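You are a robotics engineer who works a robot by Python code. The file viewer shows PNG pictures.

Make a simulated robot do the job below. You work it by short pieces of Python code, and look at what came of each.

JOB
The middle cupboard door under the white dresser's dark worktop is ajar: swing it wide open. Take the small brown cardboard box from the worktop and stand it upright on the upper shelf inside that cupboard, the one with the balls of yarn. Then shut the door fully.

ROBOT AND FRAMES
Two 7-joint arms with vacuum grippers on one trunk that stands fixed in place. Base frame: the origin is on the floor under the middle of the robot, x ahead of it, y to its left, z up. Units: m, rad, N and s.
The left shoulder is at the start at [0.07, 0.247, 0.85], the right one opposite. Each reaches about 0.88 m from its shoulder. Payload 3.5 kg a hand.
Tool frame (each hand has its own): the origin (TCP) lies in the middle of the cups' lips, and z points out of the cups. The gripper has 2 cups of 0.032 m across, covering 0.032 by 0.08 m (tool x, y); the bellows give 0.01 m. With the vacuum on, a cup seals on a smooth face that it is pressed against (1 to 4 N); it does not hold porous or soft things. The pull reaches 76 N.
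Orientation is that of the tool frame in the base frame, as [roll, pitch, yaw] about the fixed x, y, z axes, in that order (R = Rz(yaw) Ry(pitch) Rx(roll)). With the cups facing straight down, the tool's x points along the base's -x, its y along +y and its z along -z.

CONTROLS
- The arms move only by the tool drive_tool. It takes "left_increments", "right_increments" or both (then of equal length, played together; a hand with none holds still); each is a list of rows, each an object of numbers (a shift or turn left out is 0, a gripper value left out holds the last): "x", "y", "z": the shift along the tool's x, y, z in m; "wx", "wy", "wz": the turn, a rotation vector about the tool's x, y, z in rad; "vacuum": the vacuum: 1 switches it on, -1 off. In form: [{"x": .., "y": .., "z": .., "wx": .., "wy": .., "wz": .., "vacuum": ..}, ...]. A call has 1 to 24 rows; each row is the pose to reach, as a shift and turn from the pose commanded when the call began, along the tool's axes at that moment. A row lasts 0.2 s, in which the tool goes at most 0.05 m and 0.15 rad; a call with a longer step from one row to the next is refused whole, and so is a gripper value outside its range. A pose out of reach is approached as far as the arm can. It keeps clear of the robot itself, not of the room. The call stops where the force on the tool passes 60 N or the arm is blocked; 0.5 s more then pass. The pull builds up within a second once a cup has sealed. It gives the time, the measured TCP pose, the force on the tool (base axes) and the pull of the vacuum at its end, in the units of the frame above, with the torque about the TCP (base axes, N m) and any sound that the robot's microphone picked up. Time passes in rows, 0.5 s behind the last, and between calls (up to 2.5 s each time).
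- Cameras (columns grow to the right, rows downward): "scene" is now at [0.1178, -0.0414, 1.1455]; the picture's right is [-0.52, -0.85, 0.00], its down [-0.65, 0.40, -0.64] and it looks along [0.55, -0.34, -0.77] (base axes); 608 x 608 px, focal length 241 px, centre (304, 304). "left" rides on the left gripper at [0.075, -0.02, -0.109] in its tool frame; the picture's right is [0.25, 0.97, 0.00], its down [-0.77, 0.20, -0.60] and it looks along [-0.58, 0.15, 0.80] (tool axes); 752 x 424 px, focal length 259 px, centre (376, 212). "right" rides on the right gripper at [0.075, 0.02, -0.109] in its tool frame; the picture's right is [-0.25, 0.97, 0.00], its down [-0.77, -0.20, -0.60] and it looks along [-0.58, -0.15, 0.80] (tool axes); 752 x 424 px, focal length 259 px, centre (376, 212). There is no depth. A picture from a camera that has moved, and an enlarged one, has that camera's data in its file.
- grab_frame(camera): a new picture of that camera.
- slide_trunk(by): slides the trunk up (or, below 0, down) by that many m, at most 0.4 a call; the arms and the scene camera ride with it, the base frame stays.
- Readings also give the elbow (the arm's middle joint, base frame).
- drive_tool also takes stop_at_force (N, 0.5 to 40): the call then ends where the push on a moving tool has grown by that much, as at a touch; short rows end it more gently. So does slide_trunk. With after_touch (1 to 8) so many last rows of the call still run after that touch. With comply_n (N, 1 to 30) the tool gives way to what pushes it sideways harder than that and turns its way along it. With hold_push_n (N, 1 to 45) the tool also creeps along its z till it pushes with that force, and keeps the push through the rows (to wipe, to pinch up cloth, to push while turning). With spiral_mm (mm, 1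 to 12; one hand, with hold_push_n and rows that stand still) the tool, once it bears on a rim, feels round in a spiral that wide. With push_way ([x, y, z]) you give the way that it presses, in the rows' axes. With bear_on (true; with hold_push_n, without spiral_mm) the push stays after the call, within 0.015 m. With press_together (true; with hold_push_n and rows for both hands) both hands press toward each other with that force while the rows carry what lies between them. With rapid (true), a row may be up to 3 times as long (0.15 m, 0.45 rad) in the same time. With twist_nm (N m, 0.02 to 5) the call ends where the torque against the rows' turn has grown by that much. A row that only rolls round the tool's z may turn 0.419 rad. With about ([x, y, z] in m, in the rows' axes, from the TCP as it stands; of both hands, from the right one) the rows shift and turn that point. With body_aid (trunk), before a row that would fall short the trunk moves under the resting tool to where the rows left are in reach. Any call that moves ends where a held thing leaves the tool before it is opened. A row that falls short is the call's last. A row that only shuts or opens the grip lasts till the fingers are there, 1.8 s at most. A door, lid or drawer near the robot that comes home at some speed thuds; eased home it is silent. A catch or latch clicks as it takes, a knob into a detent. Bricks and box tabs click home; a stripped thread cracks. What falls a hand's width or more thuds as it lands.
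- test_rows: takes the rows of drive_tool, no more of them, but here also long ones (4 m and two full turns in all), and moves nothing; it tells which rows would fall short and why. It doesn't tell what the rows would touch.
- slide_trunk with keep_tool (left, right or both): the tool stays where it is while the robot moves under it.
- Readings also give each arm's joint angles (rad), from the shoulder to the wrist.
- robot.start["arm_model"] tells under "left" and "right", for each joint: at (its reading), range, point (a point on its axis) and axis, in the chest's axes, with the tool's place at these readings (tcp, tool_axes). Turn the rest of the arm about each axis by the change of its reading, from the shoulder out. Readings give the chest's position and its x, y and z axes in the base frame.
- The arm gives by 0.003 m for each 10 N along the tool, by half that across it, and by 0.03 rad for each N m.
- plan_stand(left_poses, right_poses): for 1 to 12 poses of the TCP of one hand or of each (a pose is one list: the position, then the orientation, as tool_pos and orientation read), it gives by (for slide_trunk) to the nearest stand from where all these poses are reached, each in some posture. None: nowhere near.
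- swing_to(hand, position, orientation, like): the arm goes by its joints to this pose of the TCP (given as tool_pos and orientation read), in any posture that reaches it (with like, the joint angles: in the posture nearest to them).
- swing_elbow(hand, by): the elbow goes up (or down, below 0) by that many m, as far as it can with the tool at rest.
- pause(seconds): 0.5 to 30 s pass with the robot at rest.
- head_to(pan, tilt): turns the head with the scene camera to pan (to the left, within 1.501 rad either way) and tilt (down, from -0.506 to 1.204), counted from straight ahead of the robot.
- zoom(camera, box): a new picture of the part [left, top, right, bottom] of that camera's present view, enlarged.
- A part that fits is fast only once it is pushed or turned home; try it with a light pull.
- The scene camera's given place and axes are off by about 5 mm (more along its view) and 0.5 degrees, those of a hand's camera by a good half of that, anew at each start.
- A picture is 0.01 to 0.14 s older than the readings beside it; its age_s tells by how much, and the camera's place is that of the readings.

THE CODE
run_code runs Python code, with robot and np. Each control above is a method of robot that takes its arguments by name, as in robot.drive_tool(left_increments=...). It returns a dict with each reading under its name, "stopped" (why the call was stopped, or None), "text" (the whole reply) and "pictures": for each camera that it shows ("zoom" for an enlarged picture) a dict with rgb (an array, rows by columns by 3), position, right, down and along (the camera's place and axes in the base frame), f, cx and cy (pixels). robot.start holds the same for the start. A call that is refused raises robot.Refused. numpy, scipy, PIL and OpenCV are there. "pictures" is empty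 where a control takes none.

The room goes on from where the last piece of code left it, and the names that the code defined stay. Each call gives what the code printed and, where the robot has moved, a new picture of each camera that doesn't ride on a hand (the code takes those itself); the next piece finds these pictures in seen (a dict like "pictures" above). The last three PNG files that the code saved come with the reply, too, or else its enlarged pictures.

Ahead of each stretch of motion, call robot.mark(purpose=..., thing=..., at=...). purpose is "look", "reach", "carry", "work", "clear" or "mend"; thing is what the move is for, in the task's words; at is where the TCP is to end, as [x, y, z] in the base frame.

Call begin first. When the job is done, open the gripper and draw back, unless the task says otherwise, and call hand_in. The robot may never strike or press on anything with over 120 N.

Request:
begin()

```text
The code runs in /workdir/runs/start0.
time: 0.0
left_tool_pos: [0.5021, 0.1036, 0.7828]
left_orientation: [-3.141, -0.001, 3.141]
left_ft_force: [0.0, 0.3, -0.6]
left_torque: [-0.03, 0.07, -0.02]
left_pull: 0.1
left_joint angles: [2.688, -0.035, 0.428, 1.826, 0.239, -0.871, 0.218]
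left_elbow: [0.251, 0.2213, 1.1578]
right_tool_pos: [0.4398, -0.2613, 0.8093]
right_orientation: [3.141, 0.002, 3.141]
right_ft_force: [-0.2, 0.4, -0.6]
right_torque: [-0.02, -0.02, 0.0]
right_pull: 0.0
right_joint angles: [2.953, 0.079, 0.038, 2.098, 0.129, -0.853, -0.075]
right_elbow: [0.1689, -0.2736, 1.1959]
trunk travel left (down, up): [-0.346, 0.494]
chest position: [0.0007, -0.0006, 0.8519]
chest axes: [[1.0, 0.0004, -0.0001], [-0.0004, 1.0, 0.0001], [0.0001, -0.0001, 1.0]]
head pan, tilt: [-0.55, 0.873]
at 0 s; pictures: scene
```

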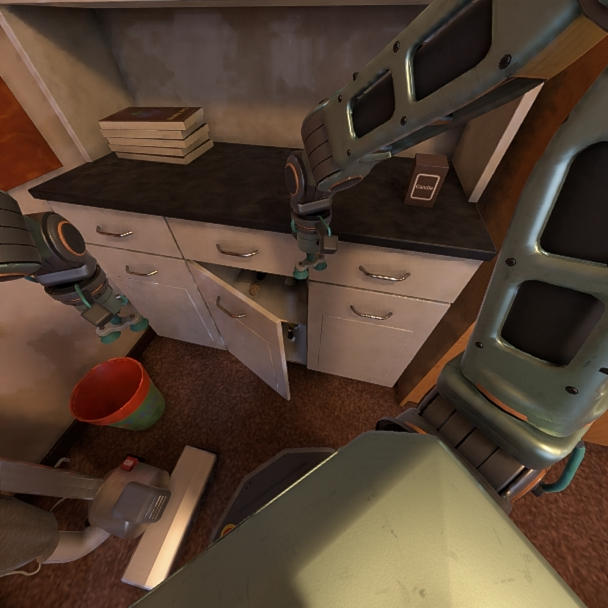

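```python
import json
from PIL import Image
print({k:v for k,v in robot.start.items() if k not in('pictures','text')})
def save(p,name,scale=1):
    im=Image.fromarray(np.asarray(p['rgb']).astype('uint8'))
    if scale!=1: im=im.resize((int(im.width*scale),int(im.height*scale)),Image.LANCZOS)
    im.save(name)
def cam(p): return {k:(np.round(v,4).tolist() if k!='rgb' else v.shape) for k,v in p.items()}
S0=robot.start['pictures']['scene']
print(cam(S0))
L0=robot.grab_frame(camera='left')['pictures']['left']; R0=robot.grab_frame(camera='right')['pictures']['right']
print(cam(L0),cam(R0))
save(S0,'s.png',2);save(L0,'l.png',2);save(R0,'r.png',2)
```

```text
{'stopped': None, 'time': 0.0, 'left_tool_pos': [0.5021, 0.1036, 0.7828], 'left_orientation': [-3.141, -0.001, 3.141], 'left_ft_force': [0.0, 0.3, -0.6], 'left_torque': [-0.03, 0.07, -0.02], 'left_pull': 0.1, 'left_joint angles': [2.688, -0.035, 0.428, 1.826, 0.239, -0.871, 0.218], 'left_elbow': [0.251, 0.2213, 1.1578], 'right_tool_pos': [0.4398, -0.2613, 0.8093], 'right_orientation': [3.141, 0.002, 3.141], 'right_ft_force': [-0.2, 0.4, -0.6], 'right_torque': [-0.02, -0.02, 0.0], 'right_pull': 0.0, 'right_joint angles': [2.953, 0.079, 0.038, 2.098, 0.129, -0.853, -0.075], 'right_elbow': [0.1689, -0.2736, 1.1959], 'trunk travel left (down, up)': [-0.346, 0.494], 'chest position': [0.0007, -0.0006, 0.8519], 'chest axes': [[1.0, 0.0004, -0.0001], [-0.0004, 1.0, 0.0001], [0.0001, -0.0001, 1.0]], 'head pan, tilt': [-0.55, 0.873], 'arm_model': {'left': {'at': [2.68868, -0.0356, 0.42813, 1.82614, 0.23963, -0.87162, 0.21852], 'range': [[-1.15192, 2.96706], [-0.40143, 2.56563], [-2.56563, 2.56563], [0.03491, 2.51327], [-1.46608, 1.46608], [-2.00713, 2.00713], [-3.00197, 3.00197]], 'point': [[0.0699, 0.1742, 0.0001], [0.0699, 0.2468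, 0.0001], [0.1168, 0.2429, 0.0964], [0.2513, 0.2212, 0.3083], [0.4436, 0.1163, 0.1721], [0.5017, 0.1035, 0.1221], [0.5017, 0.1035, 0.0671]], 'axis': [[0.0, -1.0, 0.0001], [-0.8992, 0.0, 0.4375], [-0.4372, 0.0356, -0.8986], [0.3875, 0.9091, -0.1526], [0.6281, -0.1392, 0.7656], [-0.2164, -0.9763, -0.0001], [-0.0003, 0.0, 1.0]], 'slides': [False, False, False, False, False, False, False], 'tcp': [0.5018, 0.1035, -0.0679], 'tool_axes': [[-1.0, -0.0004, -0.0003], [-0.0004, 1.0, 0.0], [0.0003, 0.0, -1.0]]}, 'right': {'at': [2.95275, 0.07906, 0.03822, 2.09771, 0.12915, -0.85347, -0.07505], 'range': [[-1.15192, 2.96706], [-0.40143, 2.56563], [-2.56563, 2.56563], [0.03491, 2.51327], [-1.46608, 1.46608], [-2.00713, 2.00713], [-3.00197, 3.00197]], 'point': [[0.0699, -0.1742, 0.0001], [0.0699, -0.2467, 0.0001], [0.0899, -0.2551, 0.105], [0.1672, -0.2737, 0.3442], [0.3809, -0.2566, 0.2007], [0.4393, -0.261, 0.1496], [0.4393, -0.2609, 0.0946]], 'axis': [[0.0, -1.0, 0.0001], [0.9822, 0.0, -0.1876], [0.187, -0.0789, 0.9792], [-0.0228, 0.9961, 0.0847], [-0.6555, 0.049, -0.7536], [-0.0746, -0.9972, 0.0], [0.0002, 0.0, -1.0]], 'slides': [False, False, False, False, False, False, False], 'tcp': [0.4393, -0.2609, -0.0404], 'tool_axes': [[-1.0, -0.0005, -0.0002], [-0.0005, 1.0, 0.0], [0.0002, 0.0, -1.0]]}}}
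{'position': [0.1178, -0.0414, 1.1455], 'right': [-0.5217, -0.8531, 0.0], 'down': [-0.6534, 0.3996, -0.643], 'along': [0.5485, -0.3355, -0.7659], 'f': 240.9, 'cx': 304.0, 'cy': 304.0, 'age_s': 0.026, 'rgb': (608, 608, 3)}
{'position': [0.4277, 0.084, 0.8931], 'right': [-0.2536, 0.9673, -0.0005], 'down': [0.7715, 0.2026, 0.6031], 'along': [0.5835, 0.1526, -0.7976], 'f': 259.1, 'cx': 376.0, 'cy': 212.0, 'age_s': 0.042, 'rgb': (424, 752, 3)} {'position': [0.364, -0.2421, 0.9183], 'right': [0.2526, 0.9676, -0.0001], 'down': [0.7715, -0.2012, 0.6036], 'along': [0.584, -0.1525, -0.7973], 'f': 259.1, 'cx': 376.0, 'cy': 212.0, 'age_s': 0.037, 'rgb': (424, 752, 3)}
at 0 s; pictures: s.png, l.png, r.png
```

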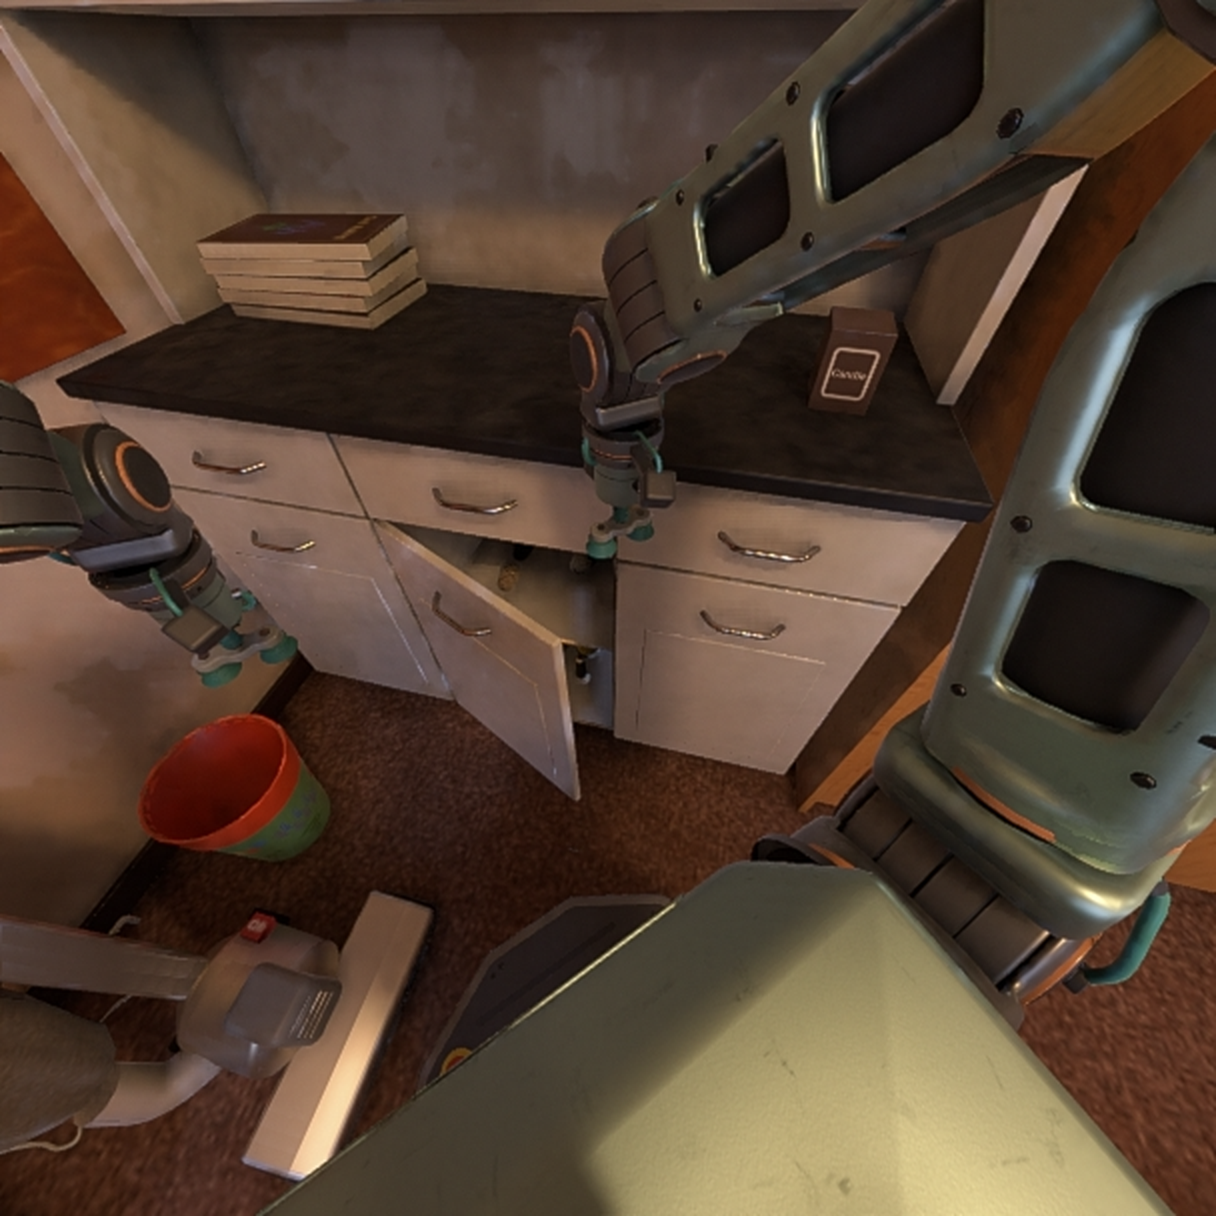

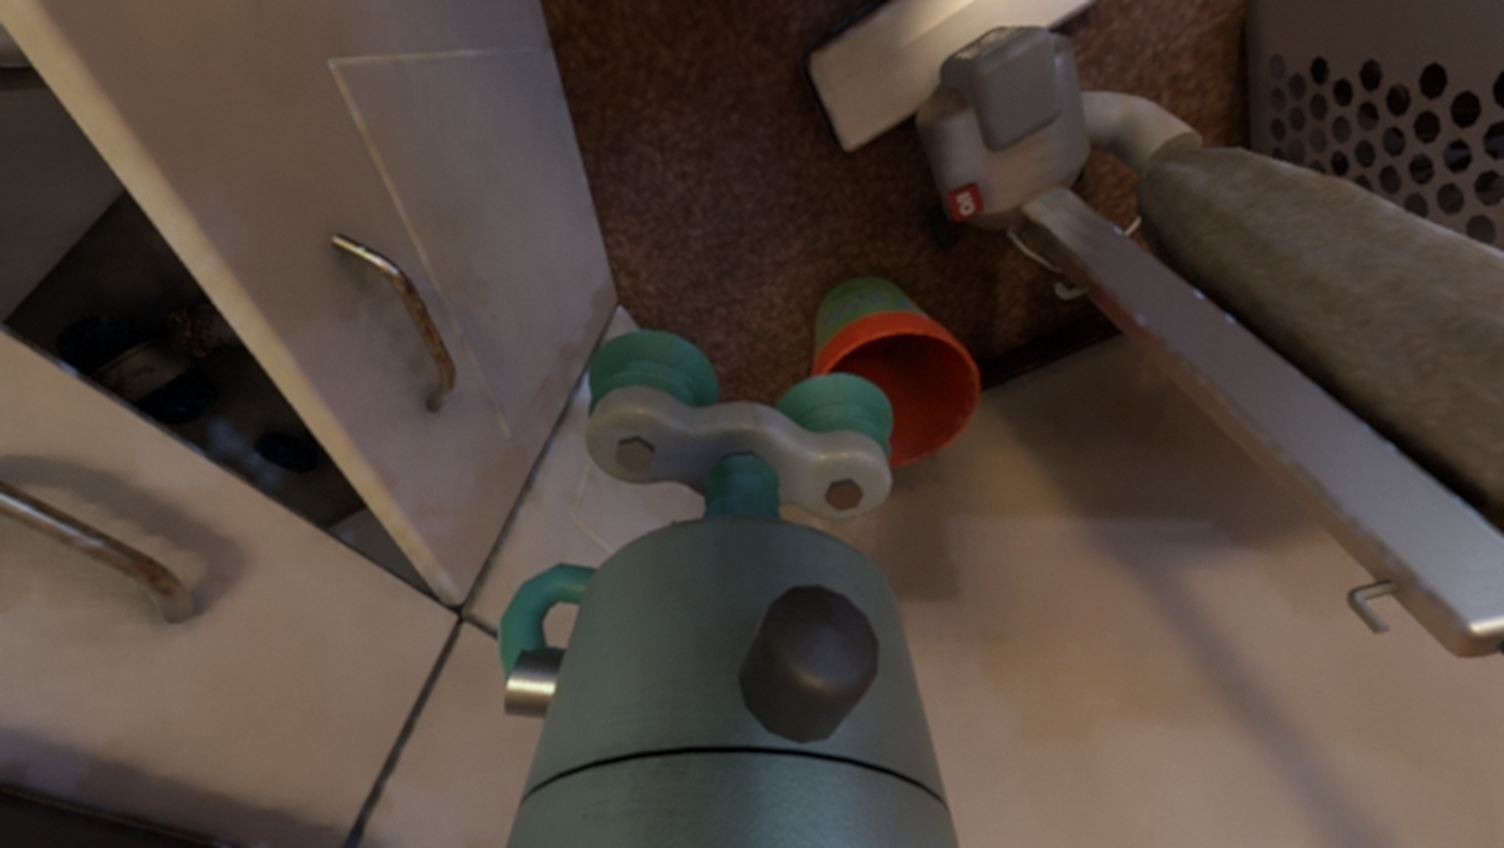

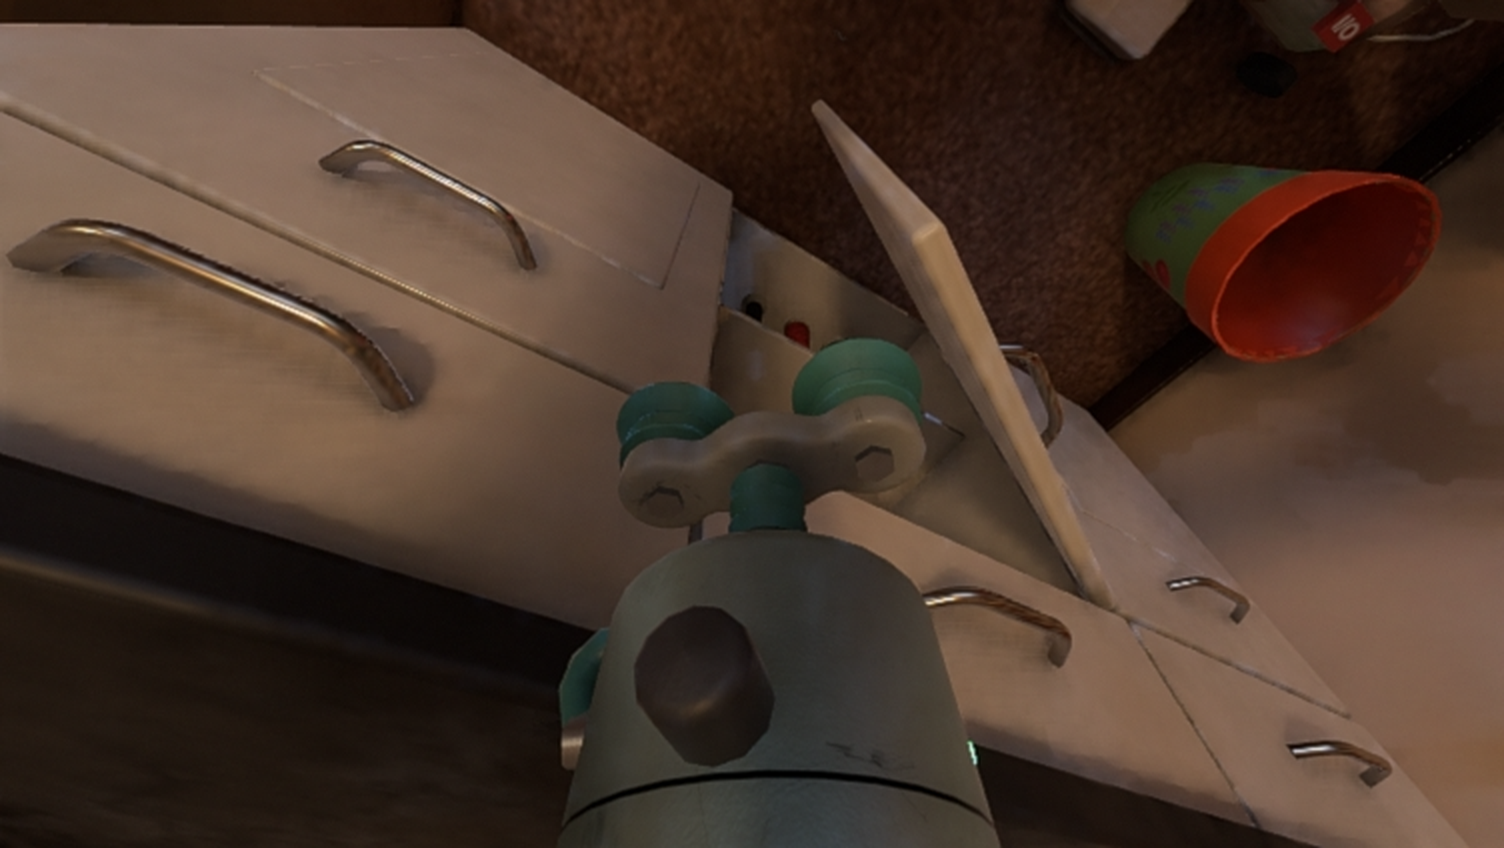

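```python
def zoom(c,box,name=None):
    p=robot.zoom(camera=c,box=box)['pictures']['zoom']
    if name: save(p,name)
    return p
Z1=zoom('scene',[170,240,350,420],'z1.png'); print(cam(Z1))
Z2=zoom('scene',[380,130,500,250],'z2.png'); print(cam(Z2))
Z3=zoom('right',[340,20,640,320],'z3.png'); print(cam(Z3))
```

```text
{'position': [0.1178, -0.0414, 1.1455], 'right': [-0.5217, -0.8531, 0.0], 'down': [-0.6534, 0.3996, -0.643], 'along': [0.5485, -0.3355, -0.7659], 'f': 813.8, 'cx': 452.6, 'cy': 216.2, 'age_s': 0.026, 'rgb': (608, 608, 3)}
{'position': [0.1178, -0.0414, 1.1455], 'right': [-0.5217, -0.8531, 0.0], 'down': [-0.6534, 0.3996, -0.643], 'along': [0.5485, -0.3355, -0.7659], 'f': 1220.6, 'cx': -385.1, 'cy': 881.6, 'age_s': 0.026, 'rgb': (608, 608, 3)}
{'position': [0.364, -0.2421, 0.9183], 'right': [0.2526, 0.9676, -0.0001], 'down': [0.7715, -0.2012, 0.6036], 'along': [0.584, -0.1525, -0.7973], 'f': 366.3, 'cx': 220.6, 'cy': 271.4, 'age_s': 0.037, 'rgb': (424, 752, 3)}
at 0 s; pictures: z1.png, z2.png, z3.png
```

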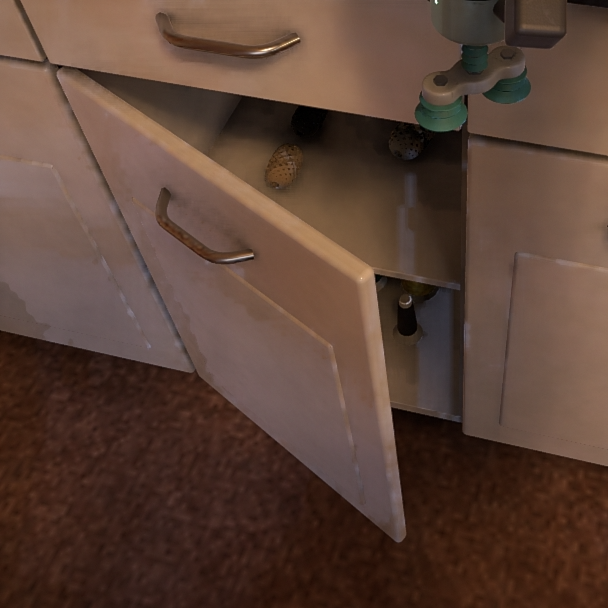

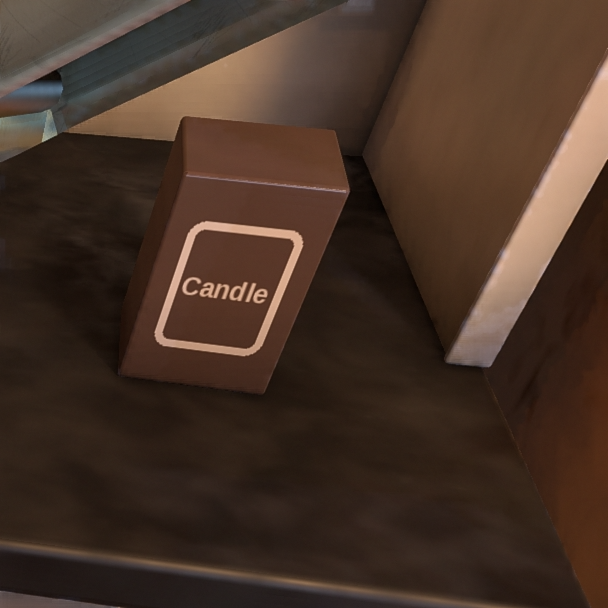

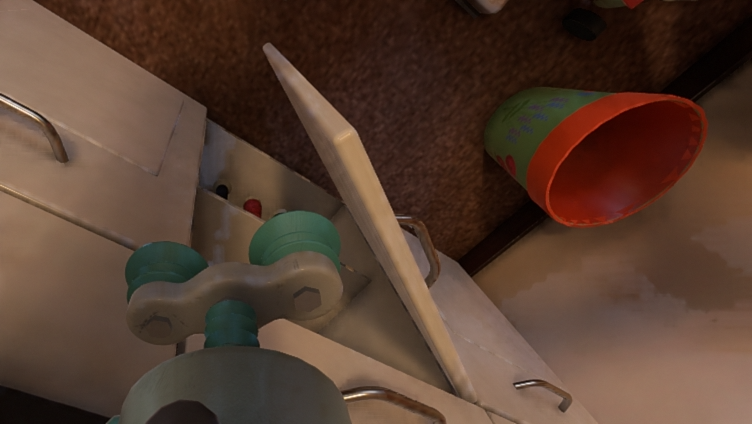

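```python
np.set_printoptions(precision=4,suppress=True,linewidth=160)
def ray(p,u,v):
    d=np.array(p['along'])+np.array(p['right'])*(u-p['cx'])/p['f']+np.array(p['down'])*(v-p['cy'])/p['f']
    return np.array(p['position']),d/np.linalg.norm(d)
def tri(*obs):
    A=np.zeros((3,3));b=np.zeros(3);rs=[ray(*o) for o in obs]
    for o,d in rs:
        M=np.eye(3)-np.outer(d,d);A+=M;b+=M@o
    x=np.linalg.solve(A,b)
    return x,[round(float(np.linalg.norm(np.cross(x-o,d))),4) for o,d in rs]
def onz(p,u,v,z):
    o,d=ray(p,u,v);return o+d*(z-o[2])/d[2]
def onpl(p,u,v,pt,n):
    o,d=ray(p,u,v);return o+d*np.dot(np.array(pt)-o,n)/np.dot(d,n)
def proj(p,X):
    d=np.array(X)-np.array(p['position']);z=d@np.array(p['along'])
    return np.array([p['cx']+p['f']*(d@np.array(p['right']))/z,p['cy']+p['f']*(d@np.array(p['down']))/z])
print('door top free outer',tri((Z1,363,279),(Z3,354,130)))
print('door top free inner',tri((Z1,374,269),(Z3,334,141)))
print('door bot free',tri((Z1,401,541),(Z3,267,44)))
print('door top hinge',tri((Z1,58,70),(Z3,478,402),(L0,459/2,605/2)))
print('door bot hinge',tri((Z1,197,374),(L0,617/2,305/2)))
print('right door bottom left',tri((Z1,464,434),(Z3,207,107)))
print('right door bottom right',tri((S0,783/2,773/2),(R0,467/2,29/2)))
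print('mid drawer handle L',tri((Z1,163,17),(R0,1058/2,660/2),(L0,176/2,612/2)))
print('door handle L',tri((Z1,166,192),(L0,433/2,405/2)))
print('door handle R',tri((Z1,252,256),(L0,337/2,240/2)))
print('right drawer handle L',tri((S0,723/2,535/2),(R0,400/2,405/2)))
print('right drawer handle R',tri((S0,817/2,549/2),(R0,15/2,260/2)))
print('right door handle L',tri((S0,704/2,613/2),(R0,528/2,266/2)))
print('right door handle R',tri((S0,782/2,627/2),(R0,325/2,163/2)))
print('left drawer handle L',tri((S0,197/2,454/2),(R0,1372/2,780/2)))
print('left drawer handle R',tri((S0,264/2,464/2),(R0,1290/2,750/2)))
print('shelf front right',tri((Z1,459,286),(Z3,199,185)))
print('bottle top',tri((Z1,406,300),(Z3,222,191)))
```

```text
door top free outer (array([ 0.462 , -0.1699,  0.6445]), [0.0027, 0.0027])
door top free inner (array([ 0.4689, -0.183 ,  0.6393]), [0.0021, 0.0021])
door bot free (array([ 0.4655, -0.1721,  0.0409]), [0.0015, 0.0015])
door top hinge (array([ 0.8136, -0.0406,  0.6617]), [0.0082, 0.0046, 0.0038])
door bot hinge (array([ 0.8296, -0.0359,  0.0783]), [0.0106, 0.0106])
right door bottom left (array([ 0.5508, -0.3239,  0.0394]), [0.0015, 0.0015])
right door bottom right (array([ 0.2666, -0.6043,  0.0572]), [0.0016, 0.0016])
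mid drawer handle L (array([ 0.7185, -0.1316,  0.7437]), [0.0068, 0.0046, 0.0024])
door handle L (array([ 0.6806, -0.0774,  0.5938]), [0.0054, 0.0054])
door handle R (array([ 0.5741, -0.1179,  0.5912]), [0.0066, 0.0066])
right drawer handle L (array([ 0.4546, -0.4298,  0.7197]), [0.0049, 0.0049])
right drawer handle R (array([ 0.3586, -0.4924,  0.7425]), [0.0061, 0.0061])
right door handle L (array([ 0.4544, -0.4301,  0.5509]), [0.0026, 0.0026])
right door handle R (array([ 0.3603, -0.501 ,  0.5742]), [0.0049, 0.0049])
left drawer handle L (array([0.9963, 0.1489, 0.742 ]), [0.0059, 0.0059])
left drawer handle R (array([0.925 , 0.0674, 0.7367]), [0.0059, 0.0059])
shelf front right (array([ 0.6031, -0.3446,  0.3332]), [0.0025, 0.0025])
bottle top (array([ 0.6793, -0.3168,  0.2233]), [0.0057, 0.0057])
at 0 s; pictures: none, as the robot has not moved
```

```python
def savep(p,name,scale=1.5,gamma=0.7):
    a=(np.asarray(p['rgb'])/255.)**gamma*255
    im=Image.fromarray(a.astype('uint8'))
    if scale!=1: im=im.resize((int(im.width*scale),int(im.height*scale)),Image.LANCZOS)
    im.save(name)
Z4=zoom('scene',[300,200,510,410]);savep(Z4,'z1.png',2)
Z5=zoom('scene',[20,160,240,380]);savep(Z5,'z2.png',2)
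savep(Z1,'z3.png',2)
```

```text
at 0 s; pictures: z1.png, z2.png, z3.png
```

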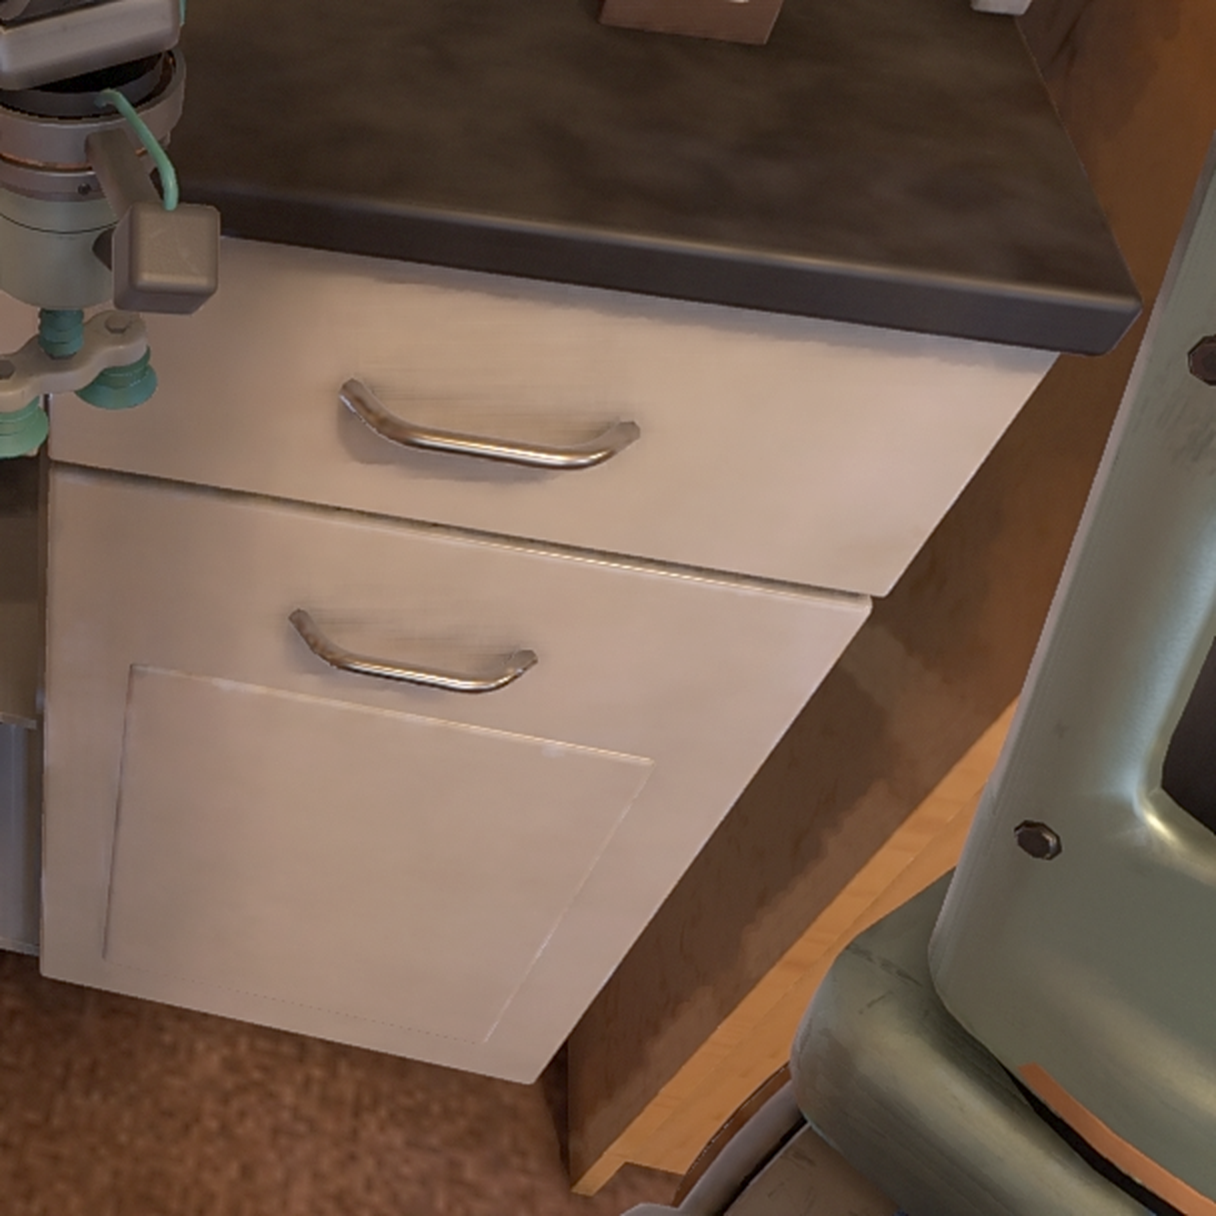

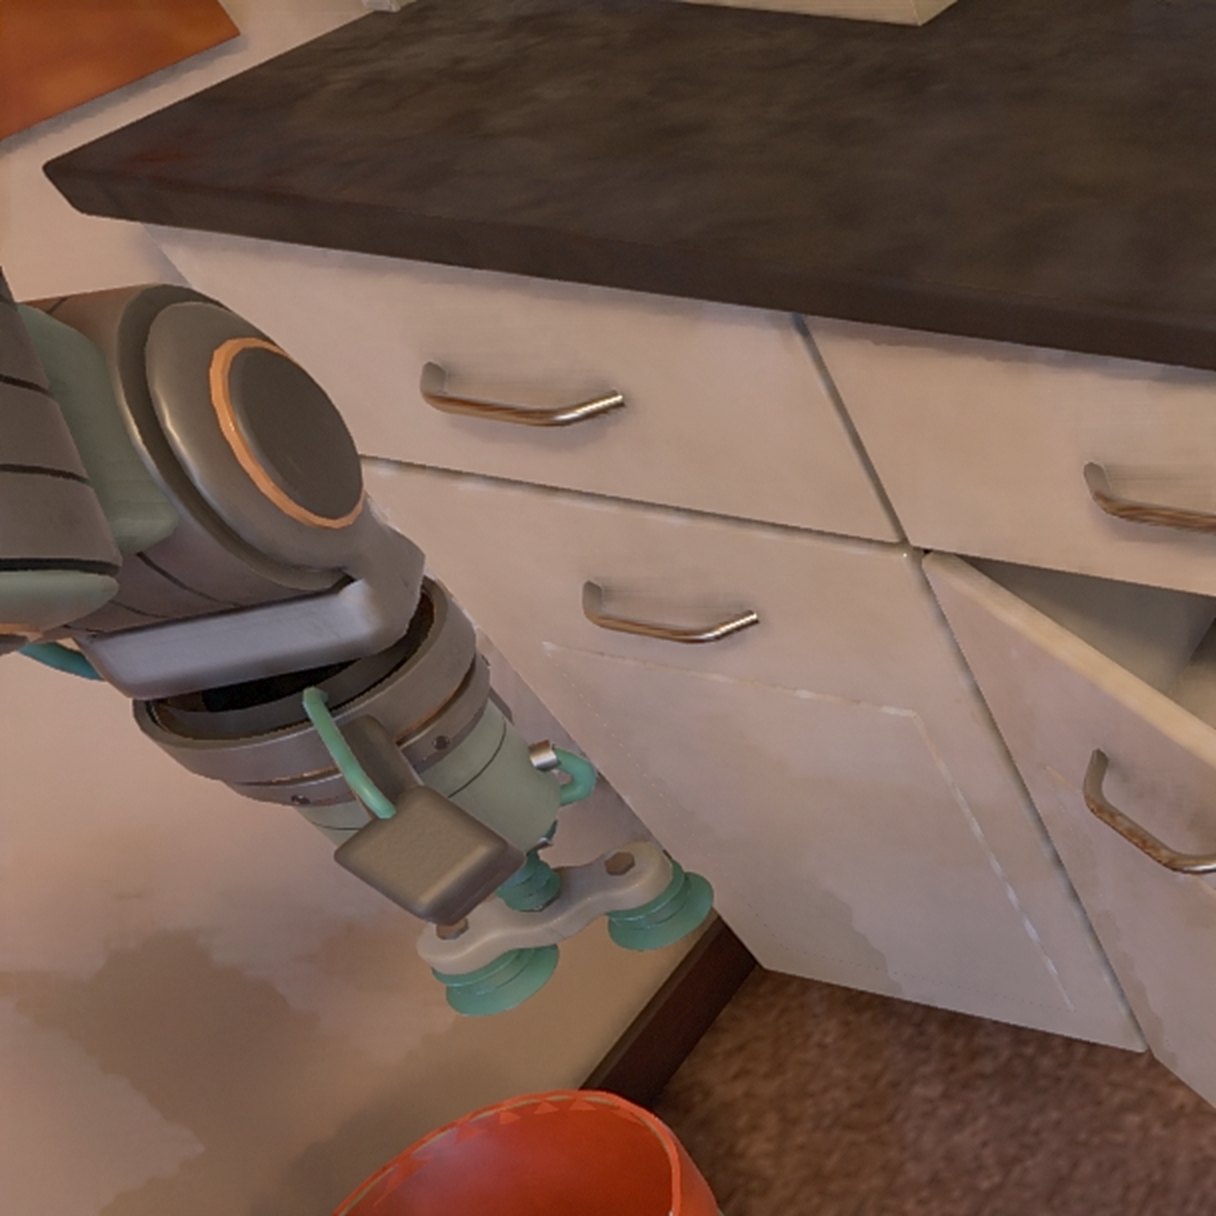

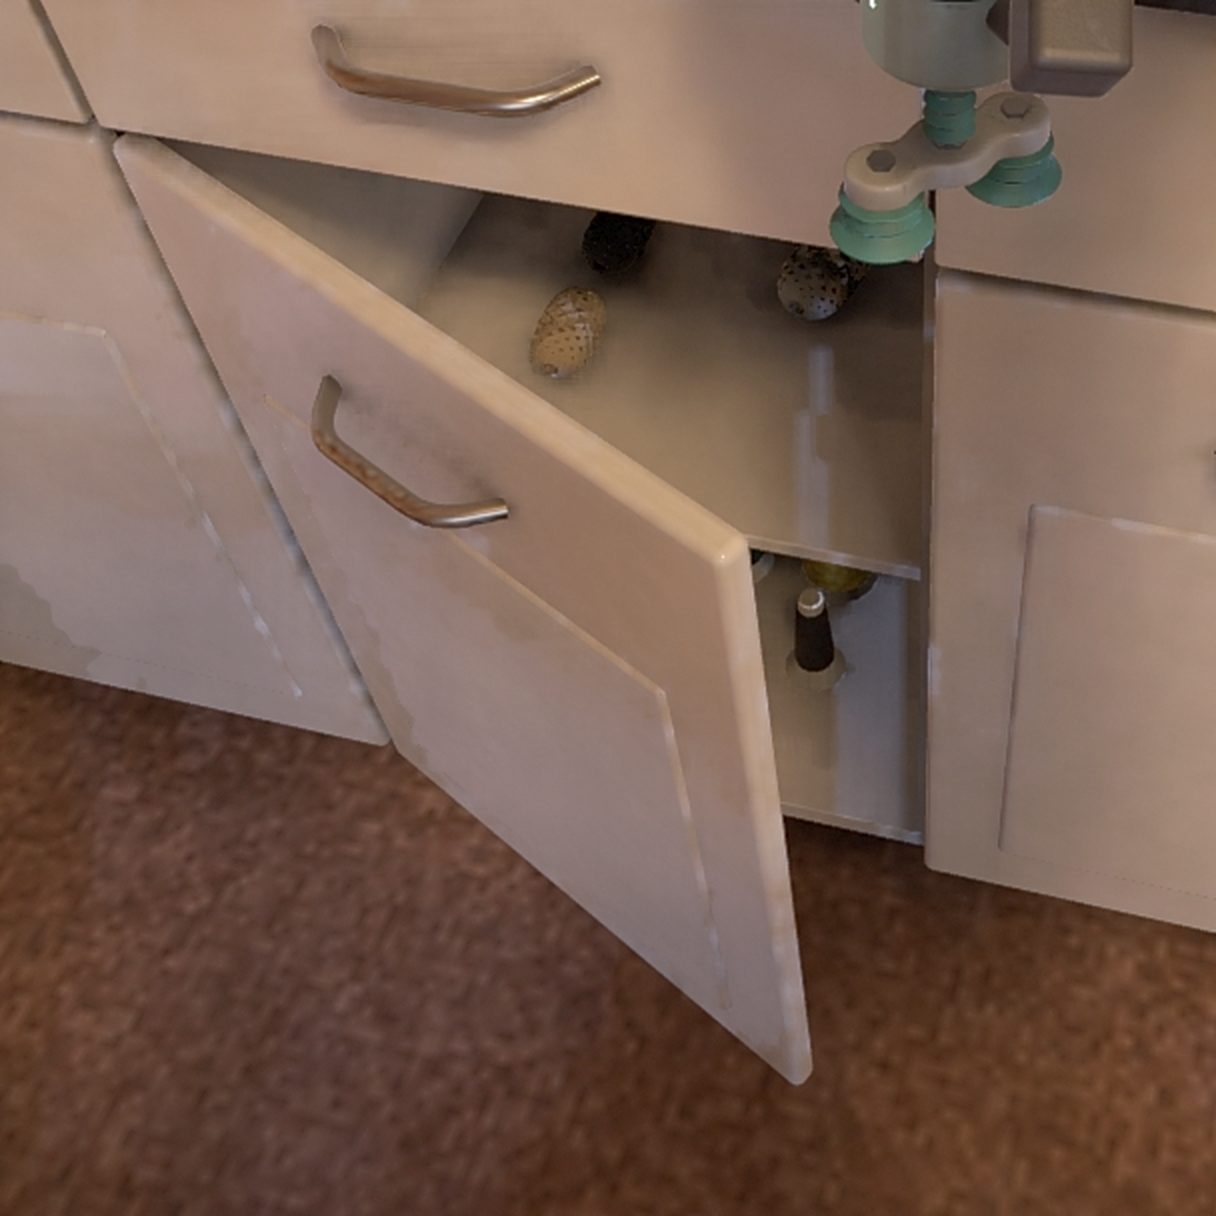

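```python
Z6=zoom('right',[0,0,440,248]);savep(Z6,'z1.png',2)
Z7=zoom('right',[400,226,752,424]);savep(Z7,'z2.png',2)
Z8=zoom('left',[0,100,440,348]);savep(Z8,'z3.png',2)
```

```text
at 0 s; pictures: z1.png, z2.png, z3.png
```

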